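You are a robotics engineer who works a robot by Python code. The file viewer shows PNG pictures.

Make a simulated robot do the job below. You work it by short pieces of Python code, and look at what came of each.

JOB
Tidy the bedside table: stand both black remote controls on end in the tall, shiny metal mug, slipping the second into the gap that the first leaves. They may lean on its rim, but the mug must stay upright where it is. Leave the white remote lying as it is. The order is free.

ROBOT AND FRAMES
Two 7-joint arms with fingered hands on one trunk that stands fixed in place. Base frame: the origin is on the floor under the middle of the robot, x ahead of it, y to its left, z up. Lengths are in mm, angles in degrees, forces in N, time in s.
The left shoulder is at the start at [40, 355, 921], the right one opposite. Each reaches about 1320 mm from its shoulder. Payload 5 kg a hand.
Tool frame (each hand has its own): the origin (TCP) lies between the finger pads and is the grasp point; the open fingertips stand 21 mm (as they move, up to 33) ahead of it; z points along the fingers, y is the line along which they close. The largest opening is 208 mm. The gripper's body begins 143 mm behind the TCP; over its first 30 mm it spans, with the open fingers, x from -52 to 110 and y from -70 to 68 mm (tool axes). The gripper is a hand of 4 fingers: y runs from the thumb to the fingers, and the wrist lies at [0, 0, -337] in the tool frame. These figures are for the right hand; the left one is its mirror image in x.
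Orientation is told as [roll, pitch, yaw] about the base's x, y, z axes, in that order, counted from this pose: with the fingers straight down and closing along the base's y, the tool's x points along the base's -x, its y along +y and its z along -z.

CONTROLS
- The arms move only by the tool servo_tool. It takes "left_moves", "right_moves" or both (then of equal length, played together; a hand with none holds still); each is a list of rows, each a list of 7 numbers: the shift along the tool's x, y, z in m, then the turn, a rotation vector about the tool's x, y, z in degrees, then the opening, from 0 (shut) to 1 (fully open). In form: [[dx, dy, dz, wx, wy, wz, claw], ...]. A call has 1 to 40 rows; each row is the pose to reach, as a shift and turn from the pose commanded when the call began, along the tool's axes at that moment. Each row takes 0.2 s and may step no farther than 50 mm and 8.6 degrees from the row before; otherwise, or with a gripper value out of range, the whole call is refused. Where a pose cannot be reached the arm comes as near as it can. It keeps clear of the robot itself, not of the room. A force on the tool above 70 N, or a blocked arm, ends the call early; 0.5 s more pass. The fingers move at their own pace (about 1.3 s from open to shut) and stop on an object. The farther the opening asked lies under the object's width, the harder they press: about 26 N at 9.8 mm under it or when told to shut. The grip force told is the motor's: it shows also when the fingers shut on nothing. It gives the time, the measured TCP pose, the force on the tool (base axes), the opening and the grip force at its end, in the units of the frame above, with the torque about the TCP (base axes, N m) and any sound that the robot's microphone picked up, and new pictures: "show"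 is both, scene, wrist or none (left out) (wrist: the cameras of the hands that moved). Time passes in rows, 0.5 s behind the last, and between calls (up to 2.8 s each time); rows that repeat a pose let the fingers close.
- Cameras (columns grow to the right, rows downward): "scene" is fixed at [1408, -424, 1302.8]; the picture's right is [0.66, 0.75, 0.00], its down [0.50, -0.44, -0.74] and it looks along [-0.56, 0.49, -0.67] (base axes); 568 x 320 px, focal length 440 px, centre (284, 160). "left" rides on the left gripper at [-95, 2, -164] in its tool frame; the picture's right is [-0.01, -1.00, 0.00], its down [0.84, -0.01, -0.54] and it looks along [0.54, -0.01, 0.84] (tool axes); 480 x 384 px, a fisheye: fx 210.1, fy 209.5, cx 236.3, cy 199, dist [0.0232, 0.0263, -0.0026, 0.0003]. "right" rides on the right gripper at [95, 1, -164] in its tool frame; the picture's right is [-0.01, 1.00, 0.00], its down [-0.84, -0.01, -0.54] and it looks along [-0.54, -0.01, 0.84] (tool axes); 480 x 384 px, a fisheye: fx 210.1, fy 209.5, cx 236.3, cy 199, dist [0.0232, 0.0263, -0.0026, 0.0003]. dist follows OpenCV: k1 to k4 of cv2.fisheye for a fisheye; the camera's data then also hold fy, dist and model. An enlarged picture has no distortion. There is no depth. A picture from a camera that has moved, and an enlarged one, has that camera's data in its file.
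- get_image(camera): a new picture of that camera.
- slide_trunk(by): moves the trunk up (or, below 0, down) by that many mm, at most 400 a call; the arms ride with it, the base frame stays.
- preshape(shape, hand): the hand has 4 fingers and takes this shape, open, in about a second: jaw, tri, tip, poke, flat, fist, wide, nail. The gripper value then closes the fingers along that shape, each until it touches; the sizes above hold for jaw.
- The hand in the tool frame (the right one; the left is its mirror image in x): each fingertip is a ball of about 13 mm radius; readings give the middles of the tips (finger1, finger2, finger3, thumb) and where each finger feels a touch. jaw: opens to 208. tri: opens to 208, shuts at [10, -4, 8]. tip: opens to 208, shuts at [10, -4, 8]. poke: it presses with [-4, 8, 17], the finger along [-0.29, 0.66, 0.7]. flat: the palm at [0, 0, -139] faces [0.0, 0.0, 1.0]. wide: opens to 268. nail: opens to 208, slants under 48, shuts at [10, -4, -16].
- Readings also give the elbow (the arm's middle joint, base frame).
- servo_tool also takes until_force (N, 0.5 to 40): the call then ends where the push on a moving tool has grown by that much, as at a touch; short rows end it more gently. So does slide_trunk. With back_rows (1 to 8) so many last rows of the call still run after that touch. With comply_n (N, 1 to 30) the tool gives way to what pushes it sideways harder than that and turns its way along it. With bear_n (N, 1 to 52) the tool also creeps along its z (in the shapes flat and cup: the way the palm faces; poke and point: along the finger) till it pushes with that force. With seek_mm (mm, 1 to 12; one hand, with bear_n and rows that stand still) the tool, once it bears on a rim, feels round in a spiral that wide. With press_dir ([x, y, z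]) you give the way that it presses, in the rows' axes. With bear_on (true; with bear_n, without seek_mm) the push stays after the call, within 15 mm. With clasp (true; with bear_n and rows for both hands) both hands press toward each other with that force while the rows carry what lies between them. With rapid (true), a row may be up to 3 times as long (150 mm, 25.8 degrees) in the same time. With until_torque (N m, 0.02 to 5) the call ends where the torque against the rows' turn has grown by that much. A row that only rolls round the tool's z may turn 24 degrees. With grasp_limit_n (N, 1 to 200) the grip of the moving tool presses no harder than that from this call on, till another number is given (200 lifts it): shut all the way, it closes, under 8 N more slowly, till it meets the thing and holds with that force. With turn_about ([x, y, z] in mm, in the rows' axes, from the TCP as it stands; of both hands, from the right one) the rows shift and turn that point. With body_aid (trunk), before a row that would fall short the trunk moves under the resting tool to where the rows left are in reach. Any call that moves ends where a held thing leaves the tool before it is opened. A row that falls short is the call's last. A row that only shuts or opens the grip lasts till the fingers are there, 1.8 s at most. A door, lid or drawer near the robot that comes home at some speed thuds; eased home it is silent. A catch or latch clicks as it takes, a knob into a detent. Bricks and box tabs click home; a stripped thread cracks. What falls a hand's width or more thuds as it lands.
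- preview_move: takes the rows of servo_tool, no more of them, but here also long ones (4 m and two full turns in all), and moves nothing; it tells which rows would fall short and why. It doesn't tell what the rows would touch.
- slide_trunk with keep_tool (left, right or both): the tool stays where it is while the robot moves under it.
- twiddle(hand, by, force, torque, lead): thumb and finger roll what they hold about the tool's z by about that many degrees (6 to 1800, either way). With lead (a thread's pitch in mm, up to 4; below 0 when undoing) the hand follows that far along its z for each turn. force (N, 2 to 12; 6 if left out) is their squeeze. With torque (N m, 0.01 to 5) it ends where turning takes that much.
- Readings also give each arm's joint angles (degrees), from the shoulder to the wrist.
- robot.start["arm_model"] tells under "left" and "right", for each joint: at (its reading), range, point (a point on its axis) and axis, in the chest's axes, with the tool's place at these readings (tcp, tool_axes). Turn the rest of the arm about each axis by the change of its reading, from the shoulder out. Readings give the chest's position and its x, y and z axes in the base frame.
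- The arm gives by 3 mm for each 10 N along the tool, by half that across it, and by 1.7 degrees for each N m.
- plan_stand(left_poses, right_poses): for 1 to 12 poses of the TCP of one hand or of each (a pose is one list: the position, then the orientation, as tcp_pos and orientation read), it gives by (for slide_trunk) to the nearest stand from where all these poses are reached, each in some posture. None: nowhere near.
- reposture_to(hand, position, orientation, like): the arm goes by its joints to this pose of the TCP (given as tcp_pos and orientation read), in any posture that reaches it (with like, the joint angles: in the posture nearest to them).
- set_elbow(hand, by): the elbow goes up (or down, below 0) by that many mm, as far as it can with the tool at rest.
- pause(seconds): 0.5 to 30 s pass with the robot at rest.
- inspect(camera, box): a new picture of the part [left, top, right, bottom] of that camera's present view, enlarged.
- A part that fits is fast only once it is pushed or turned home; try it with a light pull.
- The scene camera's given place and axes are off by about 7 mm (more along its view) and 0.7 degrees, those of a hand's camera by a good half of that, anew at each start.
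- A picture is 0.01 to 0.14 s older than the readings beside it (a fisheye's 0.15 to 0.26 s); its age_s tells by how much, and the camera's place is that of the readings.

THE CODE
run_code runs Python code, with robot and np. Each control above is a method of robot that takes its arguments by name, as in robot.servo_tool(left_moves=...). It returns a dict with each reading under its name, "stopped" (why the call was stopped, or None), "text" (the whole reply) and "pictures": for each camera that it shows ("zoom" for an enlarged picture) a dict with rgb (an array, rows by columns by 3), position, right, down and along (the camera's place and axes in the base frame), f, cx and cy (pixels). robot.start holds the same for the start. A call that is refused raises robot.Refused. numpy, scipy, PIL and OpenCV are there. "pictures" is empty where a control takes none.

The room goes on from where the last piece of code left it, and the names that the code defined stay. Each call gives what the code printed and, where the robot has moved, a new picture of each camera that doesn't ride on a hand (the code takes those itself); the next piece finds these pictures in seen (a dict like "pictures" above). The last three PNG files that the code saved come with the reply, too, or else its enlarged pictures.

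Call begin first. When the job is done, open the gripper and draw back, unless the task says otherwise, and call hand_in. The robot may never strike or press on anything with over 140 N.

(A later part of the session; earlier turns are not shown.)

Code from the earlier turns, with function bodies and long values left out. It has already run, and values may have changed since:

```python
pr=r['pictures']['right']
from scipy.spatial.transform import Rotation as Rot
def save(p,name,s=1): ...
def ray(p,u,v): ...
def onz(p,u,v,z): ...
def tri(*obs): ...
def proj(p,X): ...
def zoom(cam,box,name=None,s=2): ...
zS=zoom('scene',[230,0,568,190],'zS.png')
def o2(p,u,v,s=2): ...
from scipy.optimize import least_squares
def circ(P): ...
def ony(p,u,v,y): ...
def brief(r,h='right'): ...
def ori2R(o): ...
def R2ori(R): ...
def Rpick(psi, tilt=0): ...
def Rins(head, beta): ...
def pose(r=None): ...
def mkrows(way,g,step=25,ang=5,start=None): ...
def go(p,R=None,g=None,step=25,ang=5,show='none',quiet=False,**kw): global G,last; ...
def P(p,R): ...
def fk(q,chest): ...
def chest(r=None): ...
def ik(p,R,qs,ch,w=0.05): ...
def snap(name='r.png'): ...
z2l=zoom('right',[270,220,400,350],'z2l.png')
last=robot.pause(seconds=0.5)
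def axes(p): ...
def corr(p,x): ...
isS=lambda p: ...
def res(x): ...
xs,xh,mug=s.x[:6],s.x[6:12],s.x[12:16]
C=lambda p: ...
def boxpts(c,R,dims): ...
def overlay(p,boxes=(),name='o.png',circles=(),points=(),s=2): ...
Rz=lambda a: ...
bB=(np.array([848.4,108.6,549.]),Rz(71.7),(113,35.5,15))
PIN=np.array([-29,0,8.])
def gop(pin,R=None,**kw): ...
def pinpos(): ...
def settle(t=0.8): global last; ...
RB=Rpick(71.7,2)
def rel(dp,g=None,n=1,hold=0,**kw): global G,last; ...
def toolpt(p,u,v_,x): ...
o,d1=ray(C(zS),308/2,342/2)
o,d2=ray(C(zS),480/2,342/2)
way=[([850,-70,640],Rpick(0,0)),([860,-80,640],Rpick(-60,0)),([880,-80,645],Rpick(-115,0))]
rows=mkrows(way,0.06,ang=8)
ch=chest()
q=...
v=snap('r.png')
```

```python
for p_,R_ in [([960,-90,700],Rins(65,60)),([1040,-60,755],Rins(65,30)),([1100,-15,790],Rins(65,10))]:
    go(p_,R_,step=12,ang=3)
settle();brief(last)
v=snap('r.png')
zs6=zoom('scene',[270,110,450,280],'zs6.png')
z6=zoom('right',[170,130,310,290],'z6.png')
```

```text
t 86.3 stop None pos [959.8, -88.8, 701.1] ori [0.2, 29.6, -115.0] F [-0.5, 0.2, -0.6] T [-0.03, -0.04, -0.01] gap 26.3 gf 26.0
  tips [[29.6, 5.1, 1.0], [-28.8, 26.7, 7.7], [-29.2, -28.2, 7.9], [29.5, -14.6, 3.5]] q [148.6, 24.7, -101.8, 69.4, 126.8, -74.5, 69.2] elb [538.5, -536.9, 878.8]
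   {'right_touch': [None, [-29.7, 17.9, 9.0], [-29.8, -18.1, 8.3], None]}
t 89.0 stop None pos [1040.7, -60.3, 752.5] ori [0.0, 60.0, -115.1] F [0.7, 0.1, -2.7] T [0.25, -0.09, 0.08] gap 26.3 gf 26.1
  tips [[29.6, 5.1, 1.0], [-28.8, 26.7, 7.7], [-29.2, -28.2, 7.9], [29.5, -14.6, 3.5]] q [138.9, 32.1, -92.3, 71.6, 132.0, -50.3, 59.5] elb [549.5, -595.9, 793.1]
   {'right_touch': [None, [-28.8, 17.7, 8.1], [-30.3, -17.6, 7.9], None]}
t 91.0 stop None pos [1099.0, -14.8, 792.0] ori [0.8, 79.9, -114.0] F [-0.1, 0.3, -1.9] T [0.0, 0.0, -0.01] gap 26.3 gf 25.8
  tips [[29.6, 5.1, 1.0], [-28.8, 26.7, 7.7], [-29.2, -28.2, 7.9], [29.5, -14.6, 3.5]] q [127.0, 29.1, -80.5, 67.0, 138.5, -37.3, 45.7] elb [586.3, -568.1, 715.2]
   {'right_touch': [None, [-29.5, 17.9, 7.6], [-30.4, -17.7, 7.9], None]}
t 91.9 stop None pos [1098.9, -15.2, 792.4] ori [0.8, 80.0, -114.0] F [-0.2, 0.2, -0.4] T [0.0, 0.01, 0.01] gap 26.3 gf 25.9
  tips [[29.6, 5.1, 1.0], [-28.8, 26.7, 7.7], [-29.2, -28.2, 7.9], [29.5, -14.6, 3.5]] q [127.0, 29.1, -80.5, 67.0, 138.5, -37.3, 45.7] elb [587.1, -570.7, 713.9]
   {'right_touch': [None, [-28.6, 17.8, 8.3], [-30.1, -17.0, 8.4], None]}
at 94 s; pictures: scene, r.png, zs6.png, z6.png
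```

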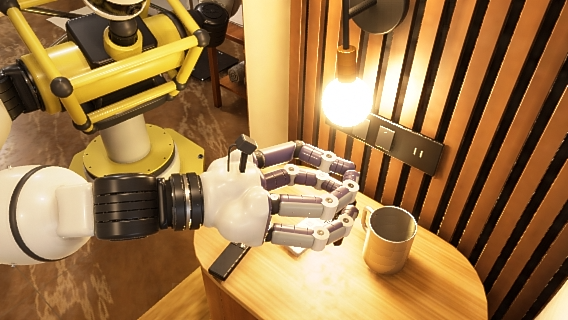

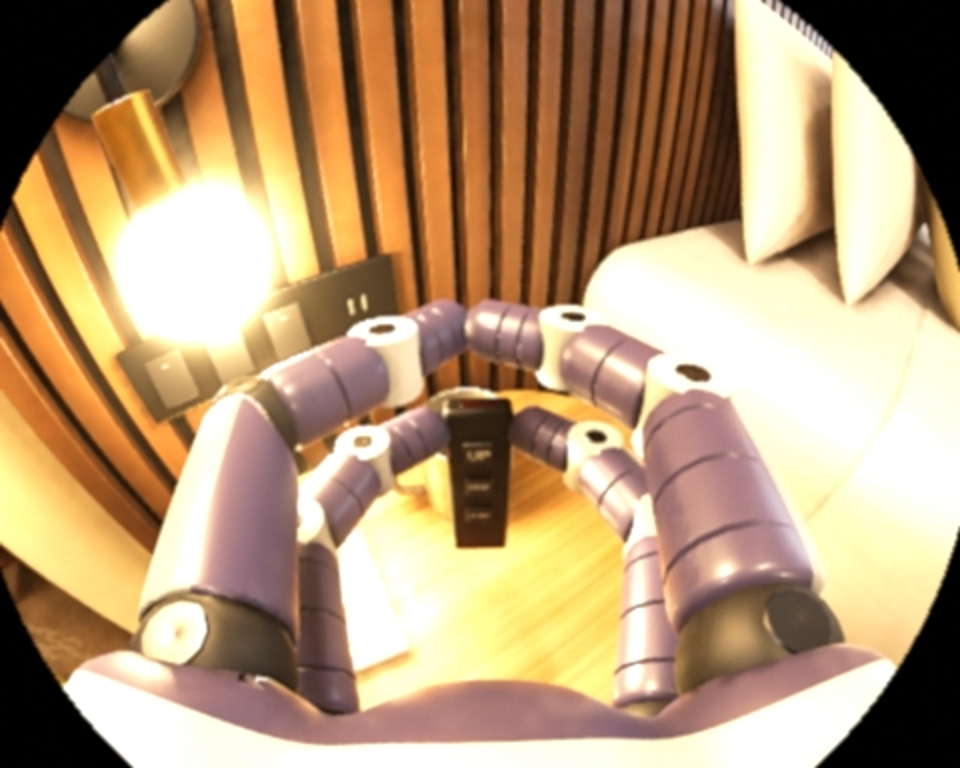

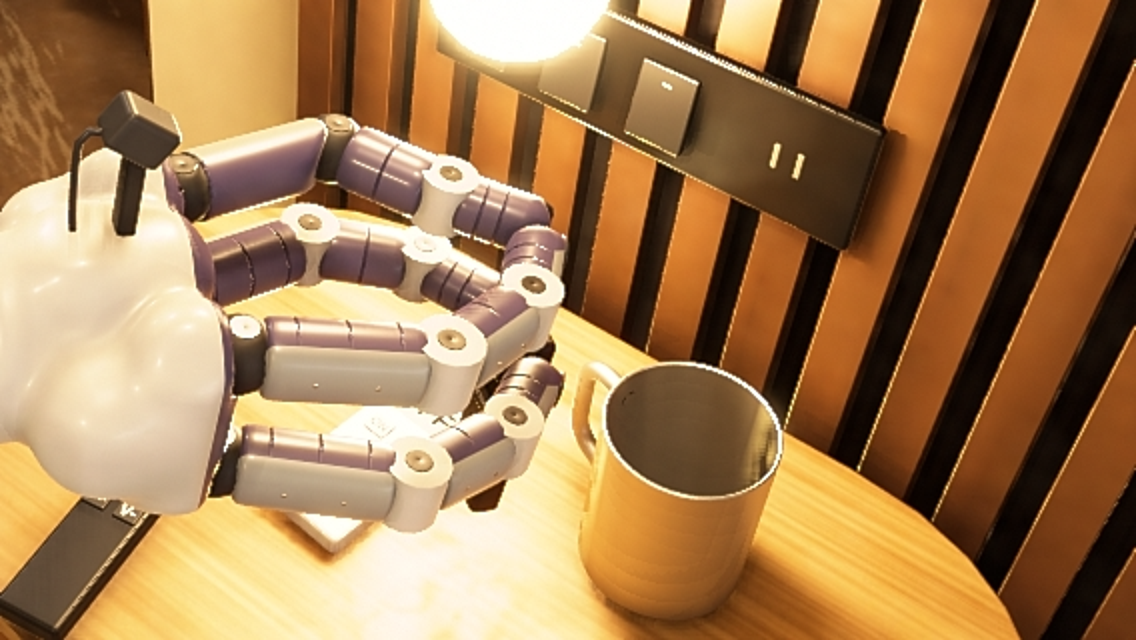

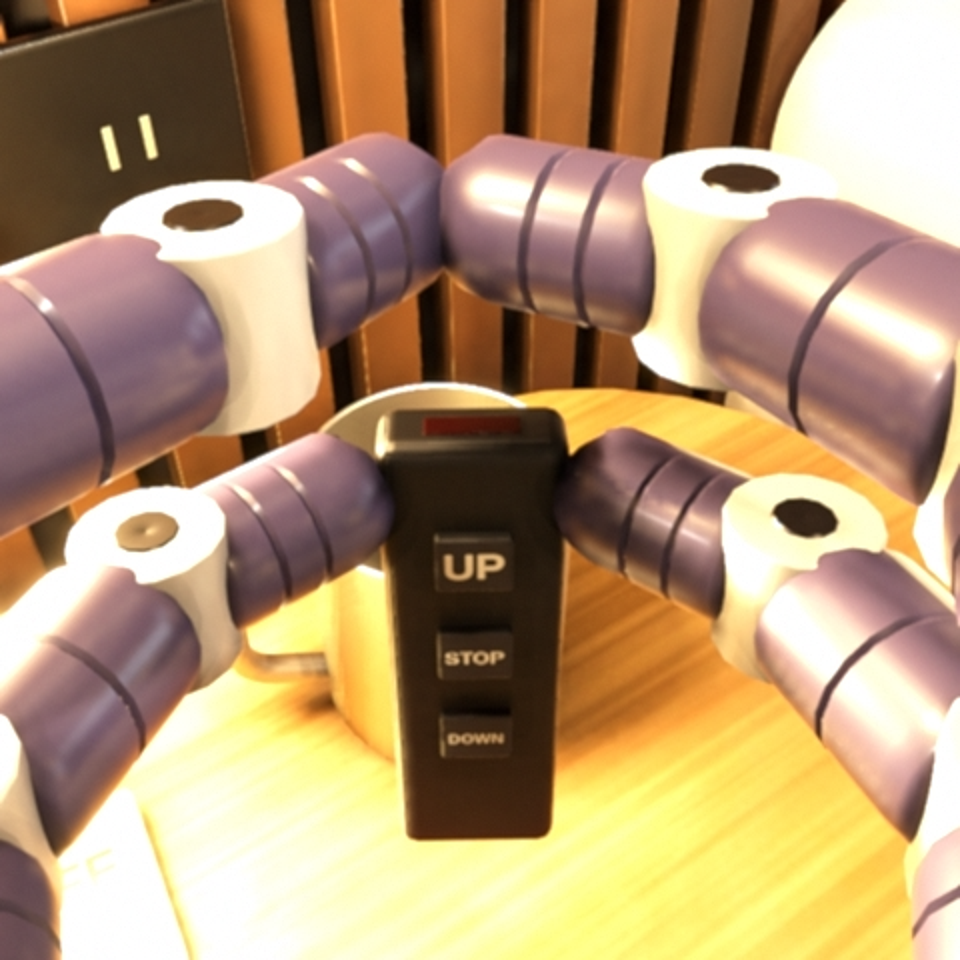

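```python
print('bulb',*tri(o2(C(zS),394,342),o2(C(z2l),320,510),o2(C(v),196,264)))
print('usb',*tri(o2(C(zS),633,514),o2(C(z2l),193,264),o2(C(z6),130,142)))
def inhand(x):
    Rb=Rot.from_euler('y',x[3],degrees=True).as_matrix()@Rot.from_euler('z',x[4],degrees=True).as_matrix()@Rot.from_euler('x',x[5],degrees=True).as_matrix()@np.diag([-1,1,-1.])
    return np.array(x[:3]),Rb
def held(x,dims,ps=None):
    p,R=ps or pose();c,Rb=inhand(x);return (p+R@c,R@Rb,dims)
def fitheld(ob,x0,pinx,dims):
    def f(x):
        c,R,_=held(x,dims);out=[]
        for p,u,v_,X in ob:
            o,d=ray(C(p),u/2,v_/2);e=c+R@np.array(X)-o;out.append((e-d*(e@d))/0.4)
        c,Rb=inhand(x);out.append((Rb.T@(PIN-c)-np.array([pinx,0,3.5]))/np.array([2,1,1.]));out.append(x[4:6]/2)
        return np.concatenate(out)
    s=least_squares(f,x0);print('fit',s.x,np.sqrt(np.mean(s.fun**2)),'pin in remote',inhand(s.x)[1].T@(PIN-s.x[:3]));return s.x
xB=fitheld([(z6,473,567,[-31.6,0,9.3]),(z6,474,657,[-7.2,0,9.3]),(z6,475,738,[16.8,0,9.3]),(z6,478,838,[55.8,0,6.8])],np.array([-76,0,14,4,0,0.]),-46.5,bB[2])
hb=held(xB,bB[2]);print('tip',hb[0]+hb[1][:,0]*56.5,'axis',hb[1][:,0])
MC=[(mug[0],mug[1],mug[2],mug[3])]
overlay(z6,[hb],'o1.png',circles=MC);overlay(zs6,[hb],'o2.png',circles=MC+[(mug[0],mug[1],542.3,mug[3])])
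```

```text
bulb [973.75 119.09 839.92] [np.float64(2.1004717383999623), np.float64(4.355806089966099), np.float64(2.8380289192815606)]
usb [1083.26  234.66  721.33] [np.float64(0.7163893172187231), np.float64(0.7920125172006272), np.float64(1.3441907843432344)]
fit [-74.39  -0.19  13.02   1.73   0.29  -0.08] 0.3095493669642371 pin in remote [-45.52  -0.03   3.65]
tip [1095.31  -22.6   660.97] axis [-0.06 -0.13 -0.99]
at 94 s; pictures: o1.png, o2.png
```

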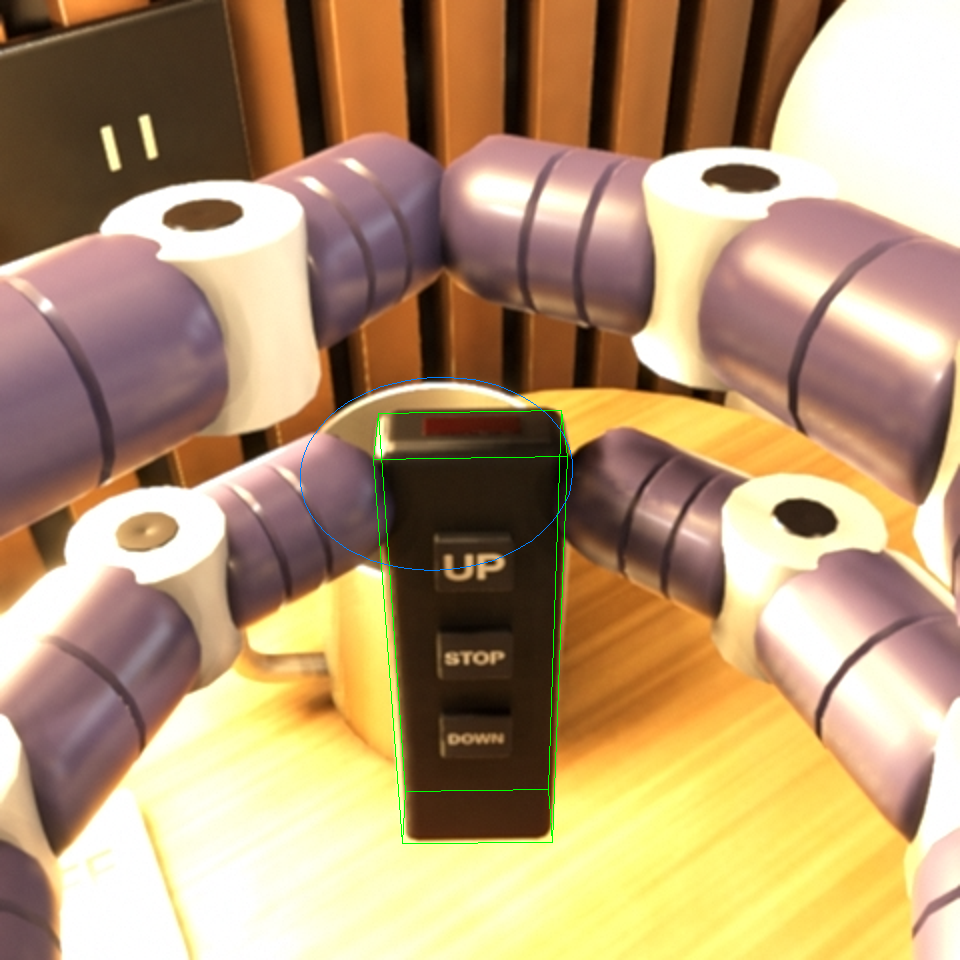

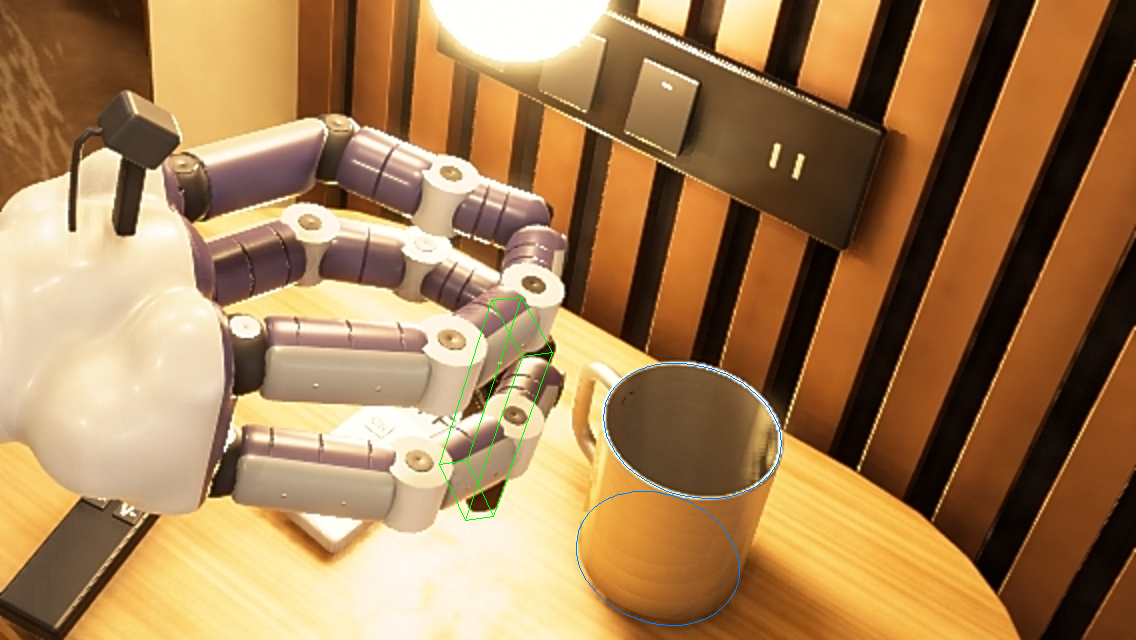

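```python
HEAD=65;hv=np.array([np.cos(np.radians(HEAD)),np.sin(np.radians(HEAD)),0]);rv=np.array([hv[1],-hv[0],0]);M0=np.array([mug[0],mug[1],0]);Z=np.array([0,0,1.])
def mugco(X): d=np.array(X)-M0;return np.array([d@hv,d@rv,d[2]])
def tiptool(x,dims,sgn=1):
    c,Rb=inhand(x);return c+sgn*Rb[:,0]*dims[0]/2
def gotip(a,l,z,R,tt,**kw):
    return go(M0+a*hv+l*rv+z*Z-R@tt,R,**kw)
ttB=tiptool(xB,bB[2]);RI=Rins(HEAD,13)
gotip(-90,10,670,RI,ttB,step=8,ang=2)
gotip(5,8,668,RI,ttB,step=5,until_force=5)
settle();brief(last);hb=held(xB,bB[2]);print(mugco(pose()[0]+pose()[1]@ttB))
v=snap('r.png')
zs7=zoom('scene',[310,110,490,280]);z7=zoom('right',[180,180,300,320])
overlay(z7,[hb],'o1.png',circles=MC);overlay(zs7,[hb],'o2.png',circles=MC)
```

```text
t 97.3 stop None pos [1117.7, 27.9, 801.1] ori [-1.8, 77.1, -116.9] F [0.4, 0.5, -0.6] T [-0.08, 0.0, -0.05] gap 26.3 gf 26.1
  tips [[29.6, 5.1, 1.0], [-28.8, 26.7, 7.7], [-29.2, -28.2, 7.9], [29.5, -14.6, 3.5]] q [129.3, 22.9, -81.7, 59.9, 136.5, -39.9, 48.6] elb [604.2, -520.8, 739.4]
   {'right_touch': [None, [-28.7, 18.4, 8.3], [-29.7, -18.1, 7.8], None]}
t 101.6 stop None pos [1154.9, 113.8, 799.9] ori [0.3, 76.8, -114.8] F [-0.4, 0.0, -1.4] T [0.0, 0.0, -0.04] gap 26.3 gf 25.8
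  tips [[29.6, 5.1, 1.0], [-28.8, 26.7, 7.7], [-29.2, -28.2, 7.9], [29.5, -14.6, 3.5]] q [127.9, 10.5, -79.7, 44.6, 135.8, -42.1, 44.4] elb [626.5, -412.5, 738.8]
   {'right_touch': [None, [-27.7, 18.5, 6.8], [-30.6, -17.7, 7.6], None]}
t 102.4 stop None pos [1155.1, 113.4, 800.0] ori [0.4, 77.0, -114.6] F [-0.6, -0.5, -1.7] T [0.0, -0.02, 0.0] gap 26.3 gf 26.4
  tips [[29.6, 5.1, 1.0], [-28.8, 26.7, 7.7], [-29.2, -28.2, 7.9], [29.5, -14.6, 3.5]] q [127.9, 10.6, -79.8, 44.8, 135.8, -41.9, 44.6] elb [627.3, -411.5, 740.0]
   {'right_touch': [None, [-29.3, 18.0, 7.5], [-30.0, -17.6, 8.5], None]}
[  3.63   8.33 669.18]
at 104 s; pictures: scene, r.png, o1.png, o2.png
```

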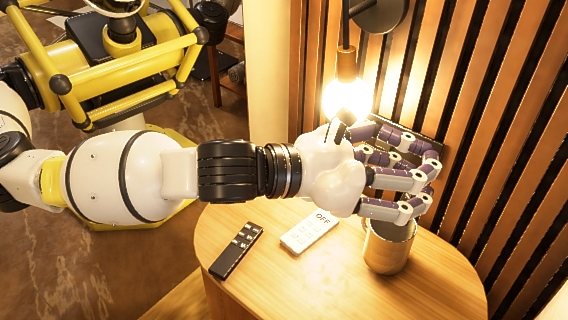

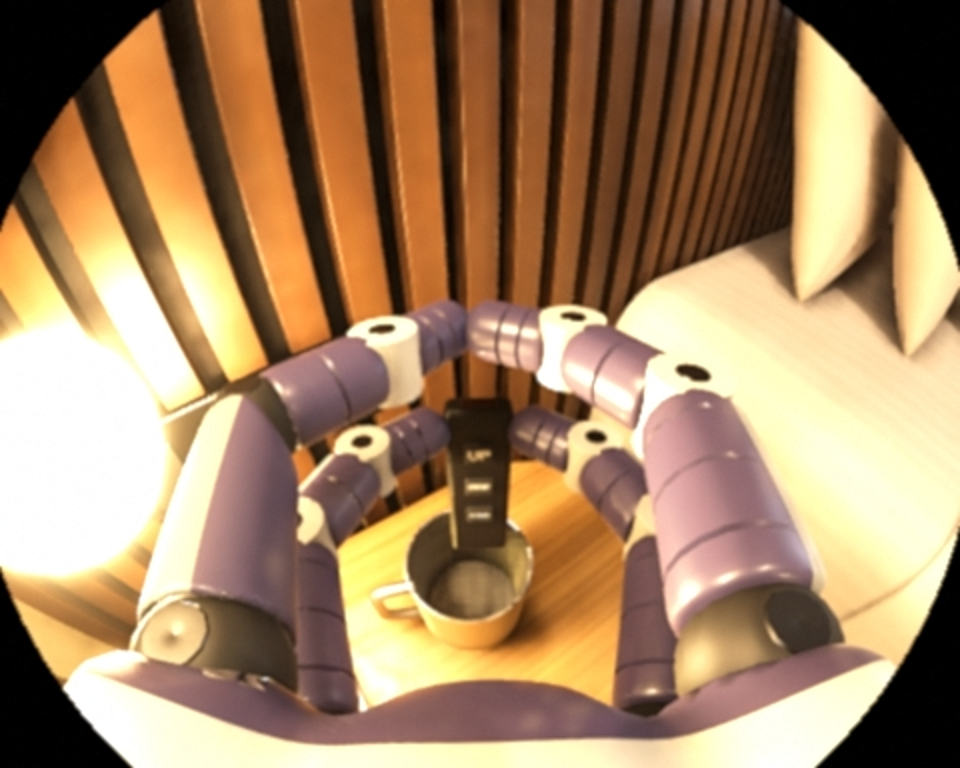

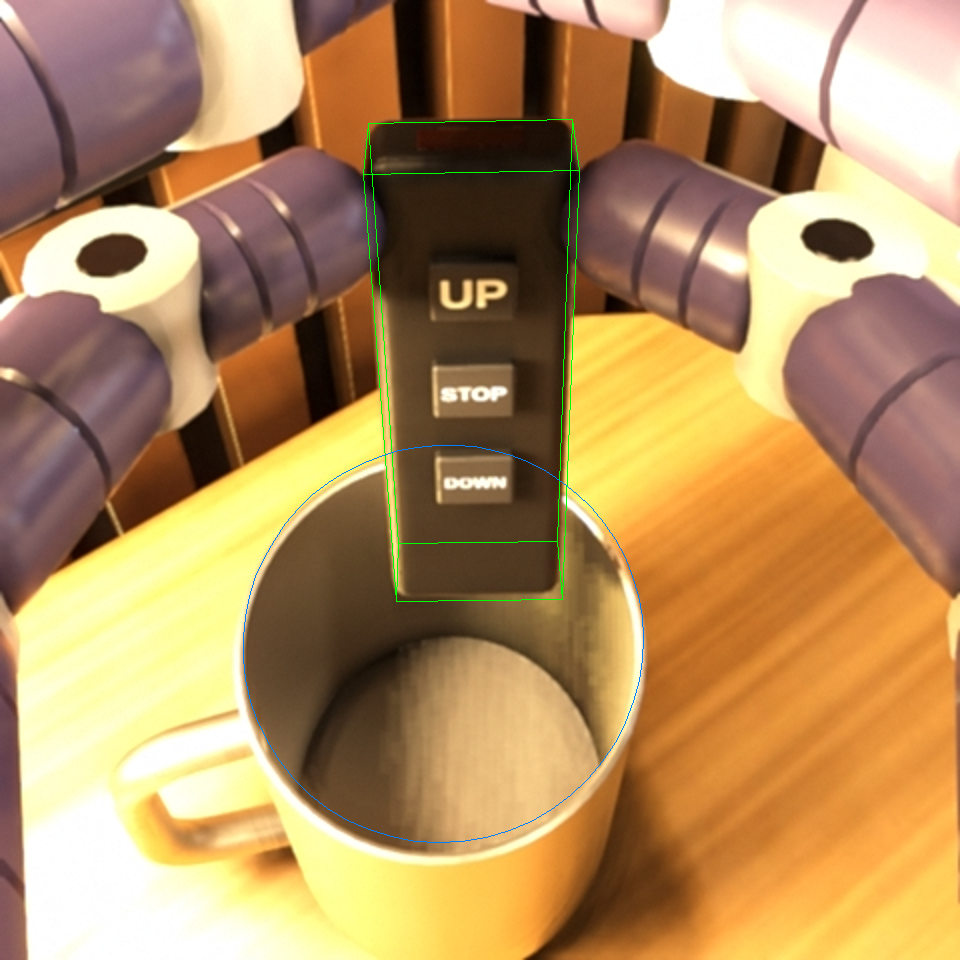

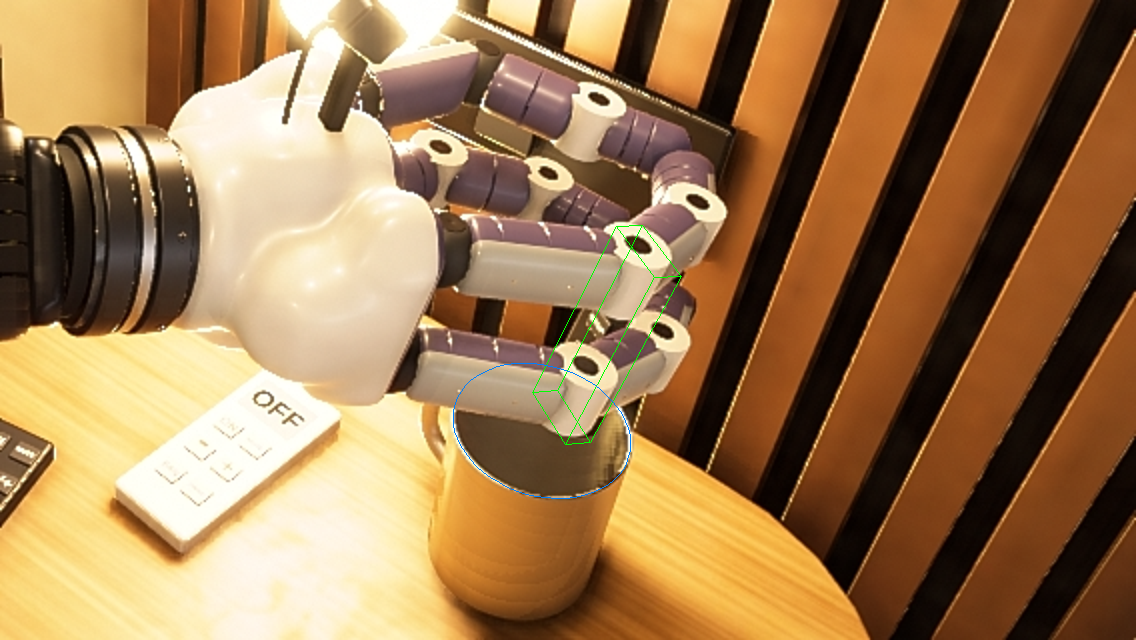

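```python
rim7=[(240,640),(255,570),(300,505),(380,466),(570,500),(620,560),(643,640),(630,730),(580,805),(500,852),(440,859),(360,843),(290,790),(250,720)]
fl=[(310,745),(340,680),(400,645),(460,636),(520,655),(570,700),(598,755)]
for z in (649,652,655): print(z,circ([onz(C(z7),u/2,v_/2,z) for u,v_ in rim7]))
for z in (545,548,552): print('floor',z,circ([onz(C(z7),u/2,v_/2,z) for u,v_ in fl]))
c_,r_,_=circ([onz(C(z7),u/2,v_/2,652) for u,v_ in rim7]);M0=np.array([*c_,0]);MC=[(c_[0],c_[1],652,r_)]
gotip(3,5,615,RI,ttB,step=4,until_force=3)
settle();brief(last);hb=held(xB,bB[2]);print(mugco(pose()[0]+pose()[1]@ttB),mugco(pinpos()))
zs7=zoom('scene',[320,140,480,290]);z7=zoom('right',[170,170,310,320])
overlay(z7,[hb],'o1.png',circles=MC);overlay(zs7,[hb],'o2.png',circles=MC)
```

```text
649 (array([1138.24,   99.18]), np.float64(45.91030913174987), np.float64(0.5874521694857348))
652 (array([1137.79,   97.97]), np.float64(45.42804727110824), np.float64(0.5812813163232132))
655 (array([1137.34,   96.76]), np.float64(44.945785410455336), np.float64(0.5751104631606061))
floor 545 (array([1137.78,  100.17]), np.float64(43.206760292998204), np.float64(0.7108035621528634))
floor 548 (array([1137.45,   99.28]), np.float64(42.87405394818853), np.float64(0.7053301396272541))
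floor 552 (array([1137.01,   98.09]), np.float64(42.43044548839038), np.float64(0.6980322429266534))
t 109.3 stop None pos [1149.5, 112.3, 745.2] ori [0.2, 77.1, -114.8] F [0.5, 0.2, -1.1] T [0.03, 0.02, 0.0] gap 26.3 gf 25.9
  tips [[29.6, 5.1, 1.0], [-28.8, 26.7, 7.7], [-29.2, -28.2, 7.9], [29.5, -14.6, 3.5]] q [125.4, 13.5, -81.8, 51.0, 136.5, -37.3, 43.9] elb [627.1, -436.8, 710.6]
   {'right_touch': [None, [-28.9, 17.8, 8.3], [-28.8, -17.4, 7.8], None]}
t 110.1 stop None pos [1149.4, 112.3, 745.4] ori [0.5, 77.0, -114.7] F [0.3, -0.4, -1.4] T [0.01, 0.0, 0.01] gap 26.3 gf 26.2
  tips [[29.6, 5.1, 1.0], [-28.8, 26.7, 7.7], [-29.2, -28.2, 7.9], [29.5, -14.6, 3.5]] q [125.4, 13.4, -81.8, 51.0, 136.5, -37.3, 43.9] elb [629.8, -437.7, 712.6]
   {'right_touch': [None, [-28.6, 17.7, 8.0], [-30.8, -18.5, 8.8], None]}
[  2.8    4.2  614.58] [ 19.16   4.53 715.34]
at 110 s; pictures: scene, o1.png, o2.png
```

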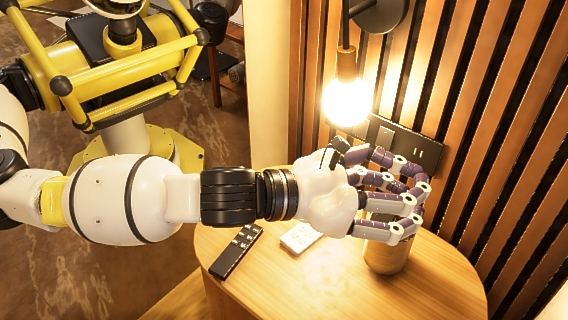

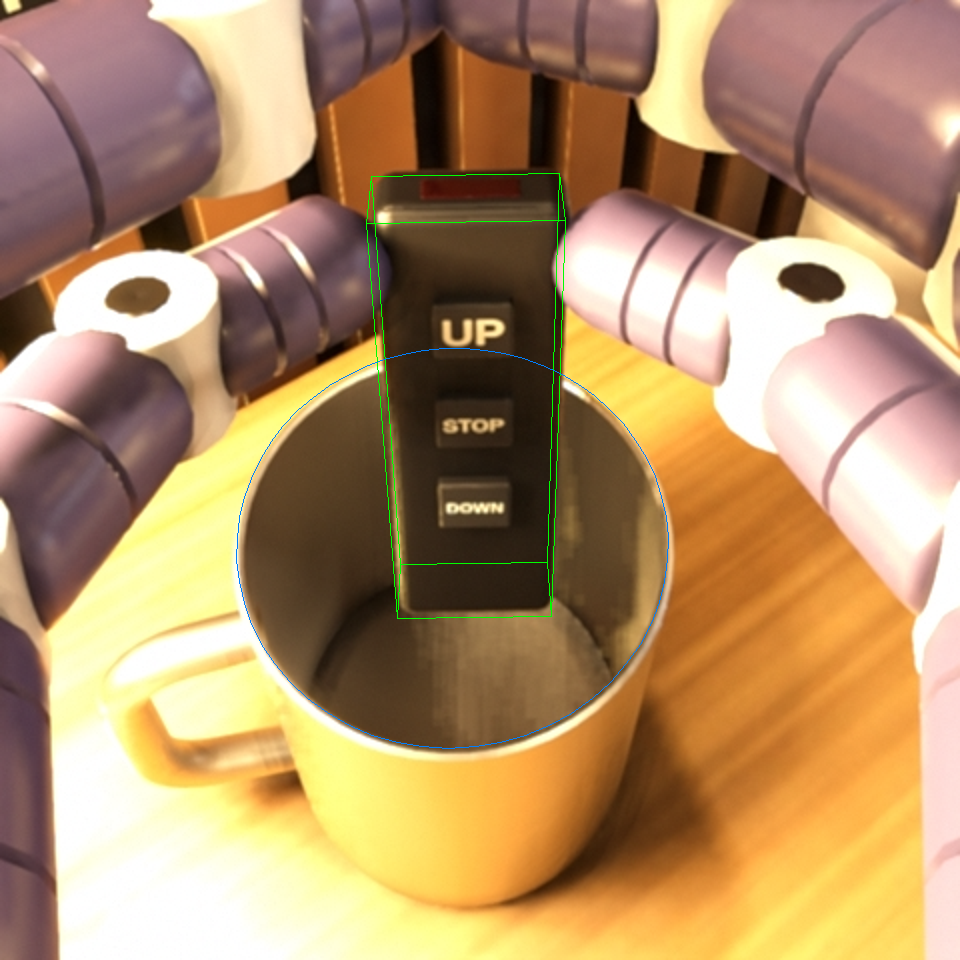

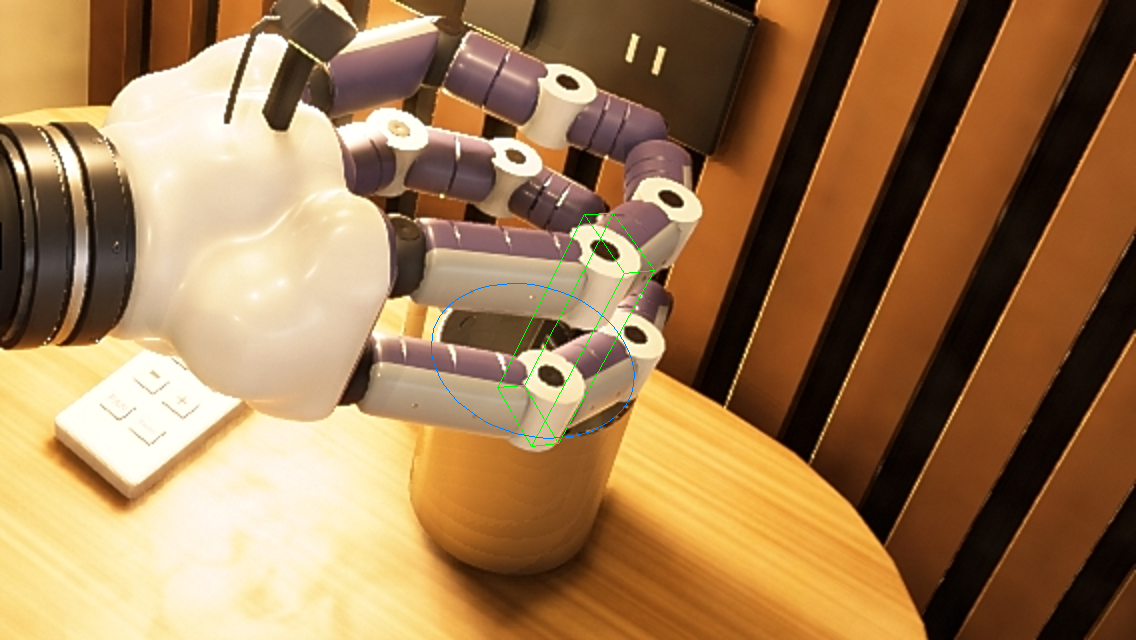

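```python
xB=fitheld([(z7,472,332,[-31.6,0,9.3]),(z7,473,426,[-7.2,0,9.3]),(z7,474,508,[16.8,0,9.3]),(z7,477,610,[55.8,0,6.8])],xB,-45.5,bB[2])
rim8=[(237,560),(250,480),(300,412),(380,367),(565,381),(630,430),(672,530),(660,620),(610,700),(530,747),(455,757),(370,742),(290,690),(250,625)]
c_,r_,_=circ([onz(C(z7),u/2,v_/2,652) for u,v_ in rim8]);print(c_,r_);M0=np.array([*c_,0]);MC=[(c_[0],c_[1],652,r_)]
ttB=tiptool(xB,bB[2]);RI=Rins(HEAD,xB[3]+11.5)
gotip(8.5,0,580,RI,ttB,step=3,ang=0.5,until_force=2.5)
settle();brief(last);hb=held(xB,bB[2]);print('tip',mugco(pose()[0]+pose()[1]@ttB),'pin',mugco(pinpos()),'axis',hb[1][:,0]@hv)
zs7=zoom('scene',[320,160,480,290]);z7=zoom('right',[170,160,310,310])
overlay(z7,[hb],'o1.png',circles=MC);overlay(zs7,[hb],'o2.png',circles=MC)
```

```text
fit [-73.95   0.34  13.04   1.98   0.24   0.15] 0.3576065628080748 pin in remote [-45.1   -0.54   3.48]
[1137.54   96.41] 45.74939075425882
t 115.3 stop None pos [1147.9, 119.9, 710.3] ori [0.0, 76.5, -114.6] F [-1.0, 0.3, -1.4] T [-0.01, 0.0, 0.01] gap 26.3 gf 26.1
  tips [[29.6, 5.1, 1.0], [-28.8, 26.7, 7.7], [-29.2, -28.2, 7.9], [29.5, -14.6, 3.5]] q [123.0, 13.7, -81.2, 52.4, 135.2, -36.4, 43.2] elb [632.0, -438.9, 692.4]
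   {'right_touch': [None, [-29.2, 18.5, 8.3], [-29.1, -18.2, 7.7], None]}
t 116.2 stop None pos [1147.9, 119.4, 709.5] ori [-0.1, 76.4, -114.7] F [-1.3, -0.4, -1.0] T [0.04, -0.04, -0.03] gap 26.3 gf 25.9
  tips [[29.6, 5.1, 1.0], [-28.8, 26.7, 7.7], [-29.2, -28.2, 7.9], [29.5, -14.6, 3.5]] q [123.0, 13.7, -81.2, 52.4, 135.2, -36.5, 43.3] elb [632.0, -438.9, 692.4]
   {'right_touch': [None, [-29.1, 18.0, 7.7], [-29.8, -18.0, 7.3], None]}
tip [  9.11  -0.16 579.21] pin [ 26.17  -0.34 679.43] axis -0.201521172368853
at 116 s; pictures: scene, o1.png, o2.png
```

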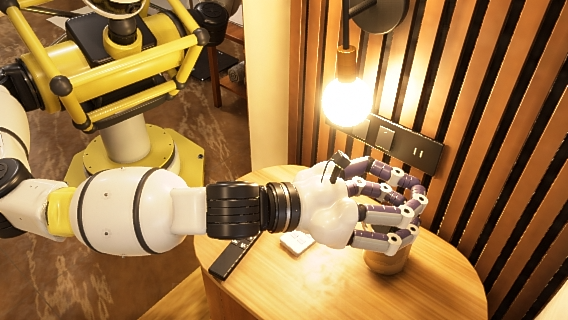

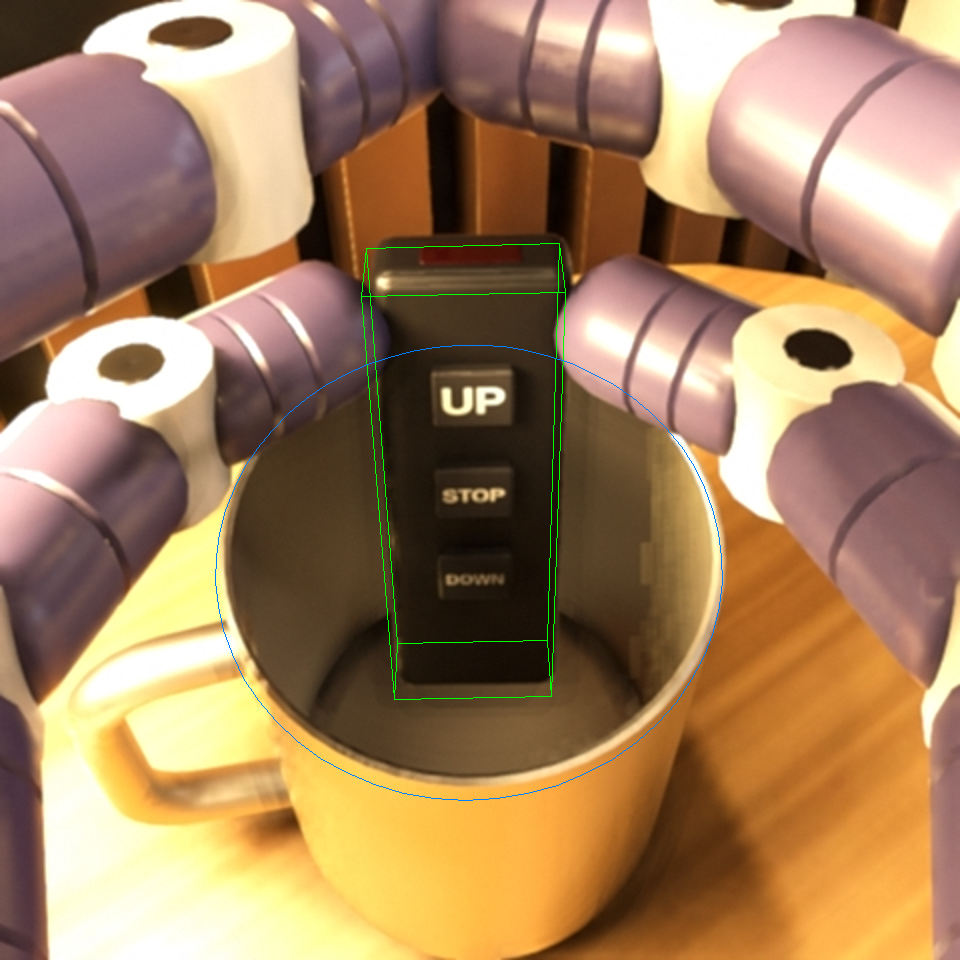

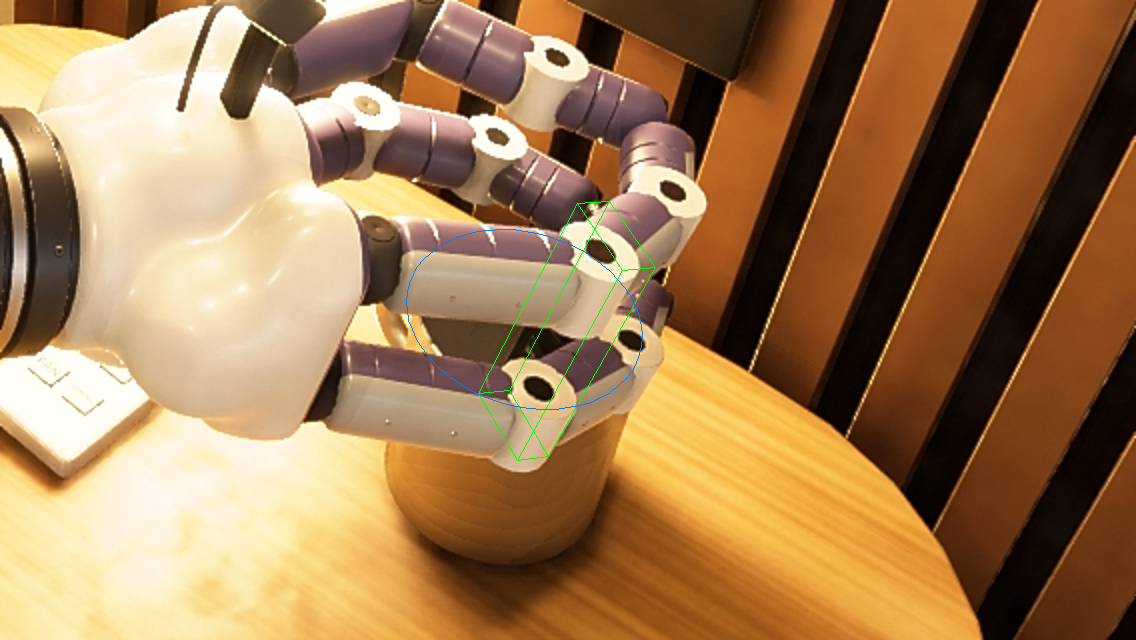

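```python
rel(hv*2.5+Z*-12.5,n=6,until_force=2.5)
settle();brief(last);print('tip',mugco(pose()[0]+pose()[1]@ttB),'pin',mugco(pinpos()))
z8=zoom('right',[170,160,310,310],'z8.png')
rel([0,0,0],g=0.26,hold=2);print([l for l in last['text'].split('\n') if 'ound' in l or 'micro' in l])
settle(1.0)
z9=zoom('right',[170,160,310,310],'z9.png')
```

```text
t 120.0 stop None pos [1150.9, 120.7, 695.8] ori [-0.1, 76.4, -114.7] F [0.1, 0.6, -1.3] T [0.06, -0.06, 0.0] gap 26.3 gf 25.7
  tips [[29.6, 5.1, 1.0], [-28.8, 26.7, 7.7], [-29.2, -28.2, 7.9], [29.5, -14.6, 3.5]] q [122.1, 13.6, -80.9, 52.6, 134.7, -36.0, 42.8] elb [633.7, -442.7, 681.1]
   {'right_touch': [None, [-28.8, 17.6, 8.0], [-30.0, -17.2, 8.4], None]}
t 120.8 stop None pos [1150.8, 120.6, 696.1] ori [-0.1, 76.4, -114.6] F [0.8, 0.1, -1.9] T [-0.04, 0.01, 0.0] gap 26.3 gf 26.2
  tips [[29.6, 5.1, 1.0], [-28.8, 26.7, 7.7], [-29.2, -28.2, 7.9], [29.5, -14.6, 3.5]] q [122.1, 13.6, -80.9, 52.6, 134.7, -36.0, 42.8] elb [633.7, -442.7, 681.1]
   {'right_touch': [None, [-29.1, 18.3, 8.2], [-30.5, -18.2, 7.8], None]}
tip [ 11.42   1.99 565.81] pin [ 28.48   1.78 666.03]
t 123.0 stop None pos [1150.8, 120.5, 696.3] ori [-0.1, 76.4, -114.7] F [0.8, -0.2, -0.1] T [0.01, -0.01, 0.0] gap 54.7 gf 0.1
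  tips [[29.4, 40.2, 7.8], [-29.2, 39.9, 8.2], [-29.6, -39.4, 9.2], [29.7, -38.4, 7.2]] q [122.1, 13.6, -80.9, 52.6, 134.7, -36.0, 42.8] elb [633.7, -442.7, 681.1]
[]
at 124 s; pictures: scene, z8.png, z9.png
```

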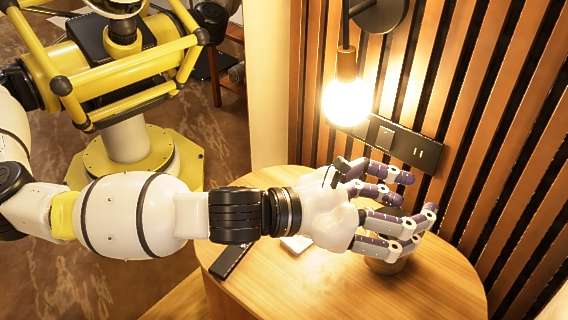

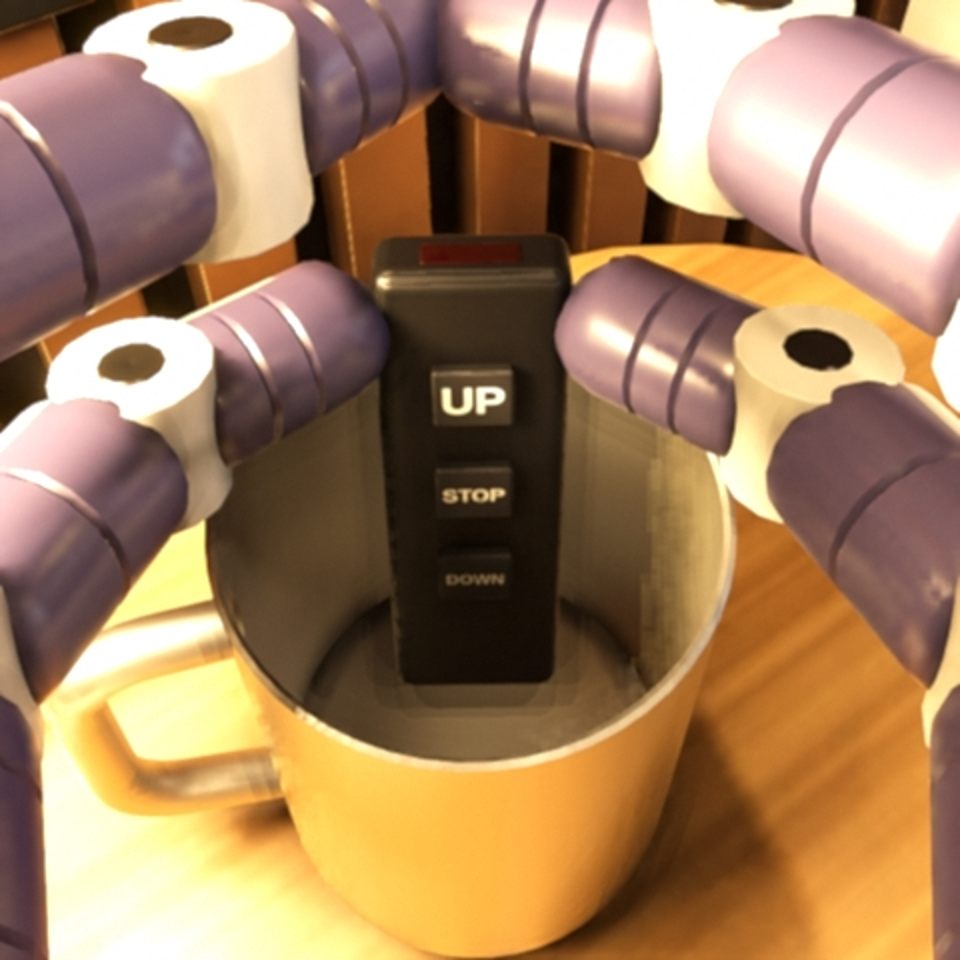

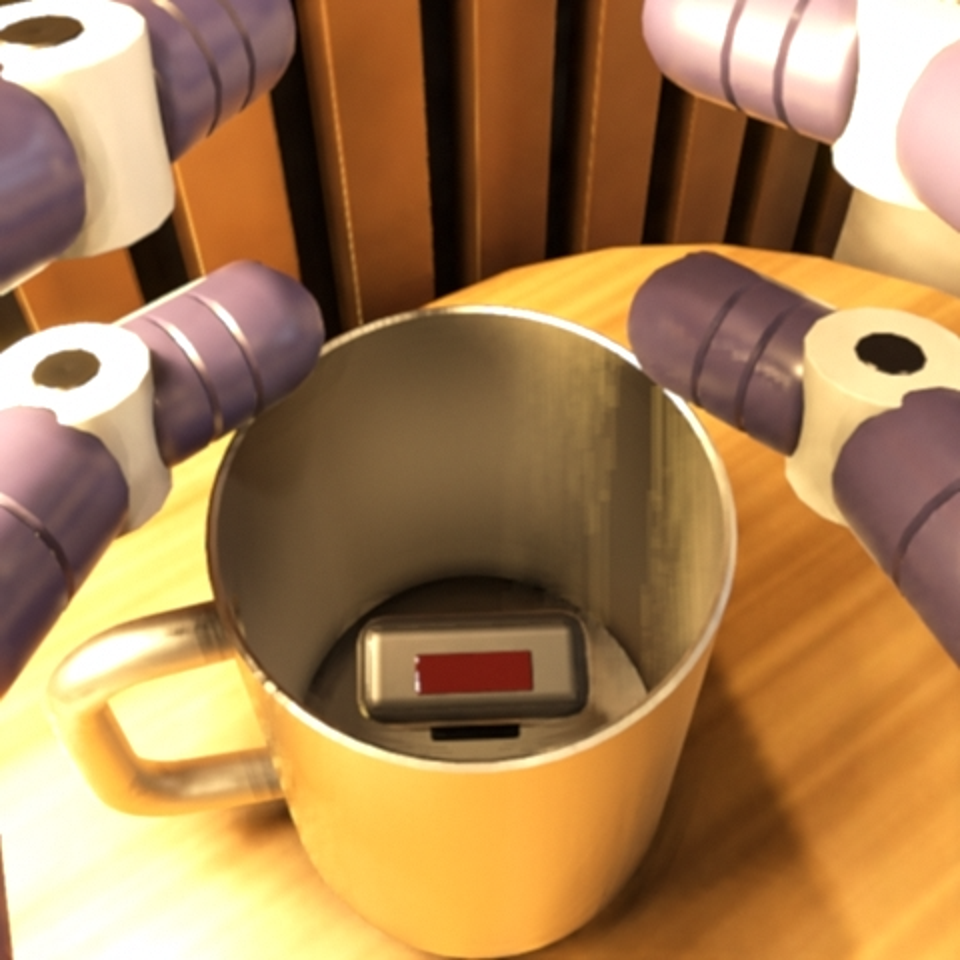

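```python
p,R=pose()
go(p+Z*30,R,step=8)
go(p+Z*45+hv*25+rv*10,Rins(HEAD,28),step=8,ang=2)
settle();z10=zoom('right',[160,170,320,330],'z10.png')
go(p+Z*70-hv*130+rv*15,Rins(HEAD,28),step=12,ang=2)
settle();z11=zoom('right',[180,110,300,230],'z11.png');zs11=zoom('scene',[335,190,455,280],'zs11.png')
```

```text
t 125.3 stop None pos [1150.5, 121.8, 728.1] ori [-0.1, 76.4, -114.7] F [-0.5, 0.1, -0.2] T [0.02, -0.03, -0.03] gap 54.4 gf 0.0
  tips [[29.4, 40.2, 7.8], [-29.2, 39.9, 8.2], [-29.6, -39.4, 9.2], [29.7, -38.4, 7.2]] q [124.1, 12.7, -81.3, 50.6, 135.6, -37.6, 43.5] elb [630.8, -432.1, 703.4]
t 127.4 stop None pos [1168.3, 137.7, 743.0] ori [0.2, 62.4, -115.0] F [0.7, 0.9, -0.2] T [0.05, 0.03, 0.02] gap 54.6 gf 0.0
  tips [[29.4, 40.2, 7.8], [-29.2, 39.9, 8.2], [-29.6, -39.4, 9.2], [29.7, -38.4, 7.2]] q [131.9, -2.2, -85.2, 23.1, 133.3, -57.3, 44.6] elb [617.4, -298.3, 766.9]
t 131.2 stop None pos [1106.9, -2.9, 771.3] ori [0.0, 62.5, -115.0] F [-3.9, -0.8, 6.8] T [-0.68, 0.11, -0.41] gap 54.5 gf 0.0
  tips [[29.4, 40.2, 7.8], [-29.2, 39.9, 8.2], [-29.6, -39.4, 9.2], [28.9, -39.5, 7.6]] q [134.6, 21.0, -87.8, 54.6, 132.6, -53.0, 53.6] elb [594.1, -504.3, 781.3]
at 132 s; pictures: scene, z10.png, z11.png, zs11.png
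```

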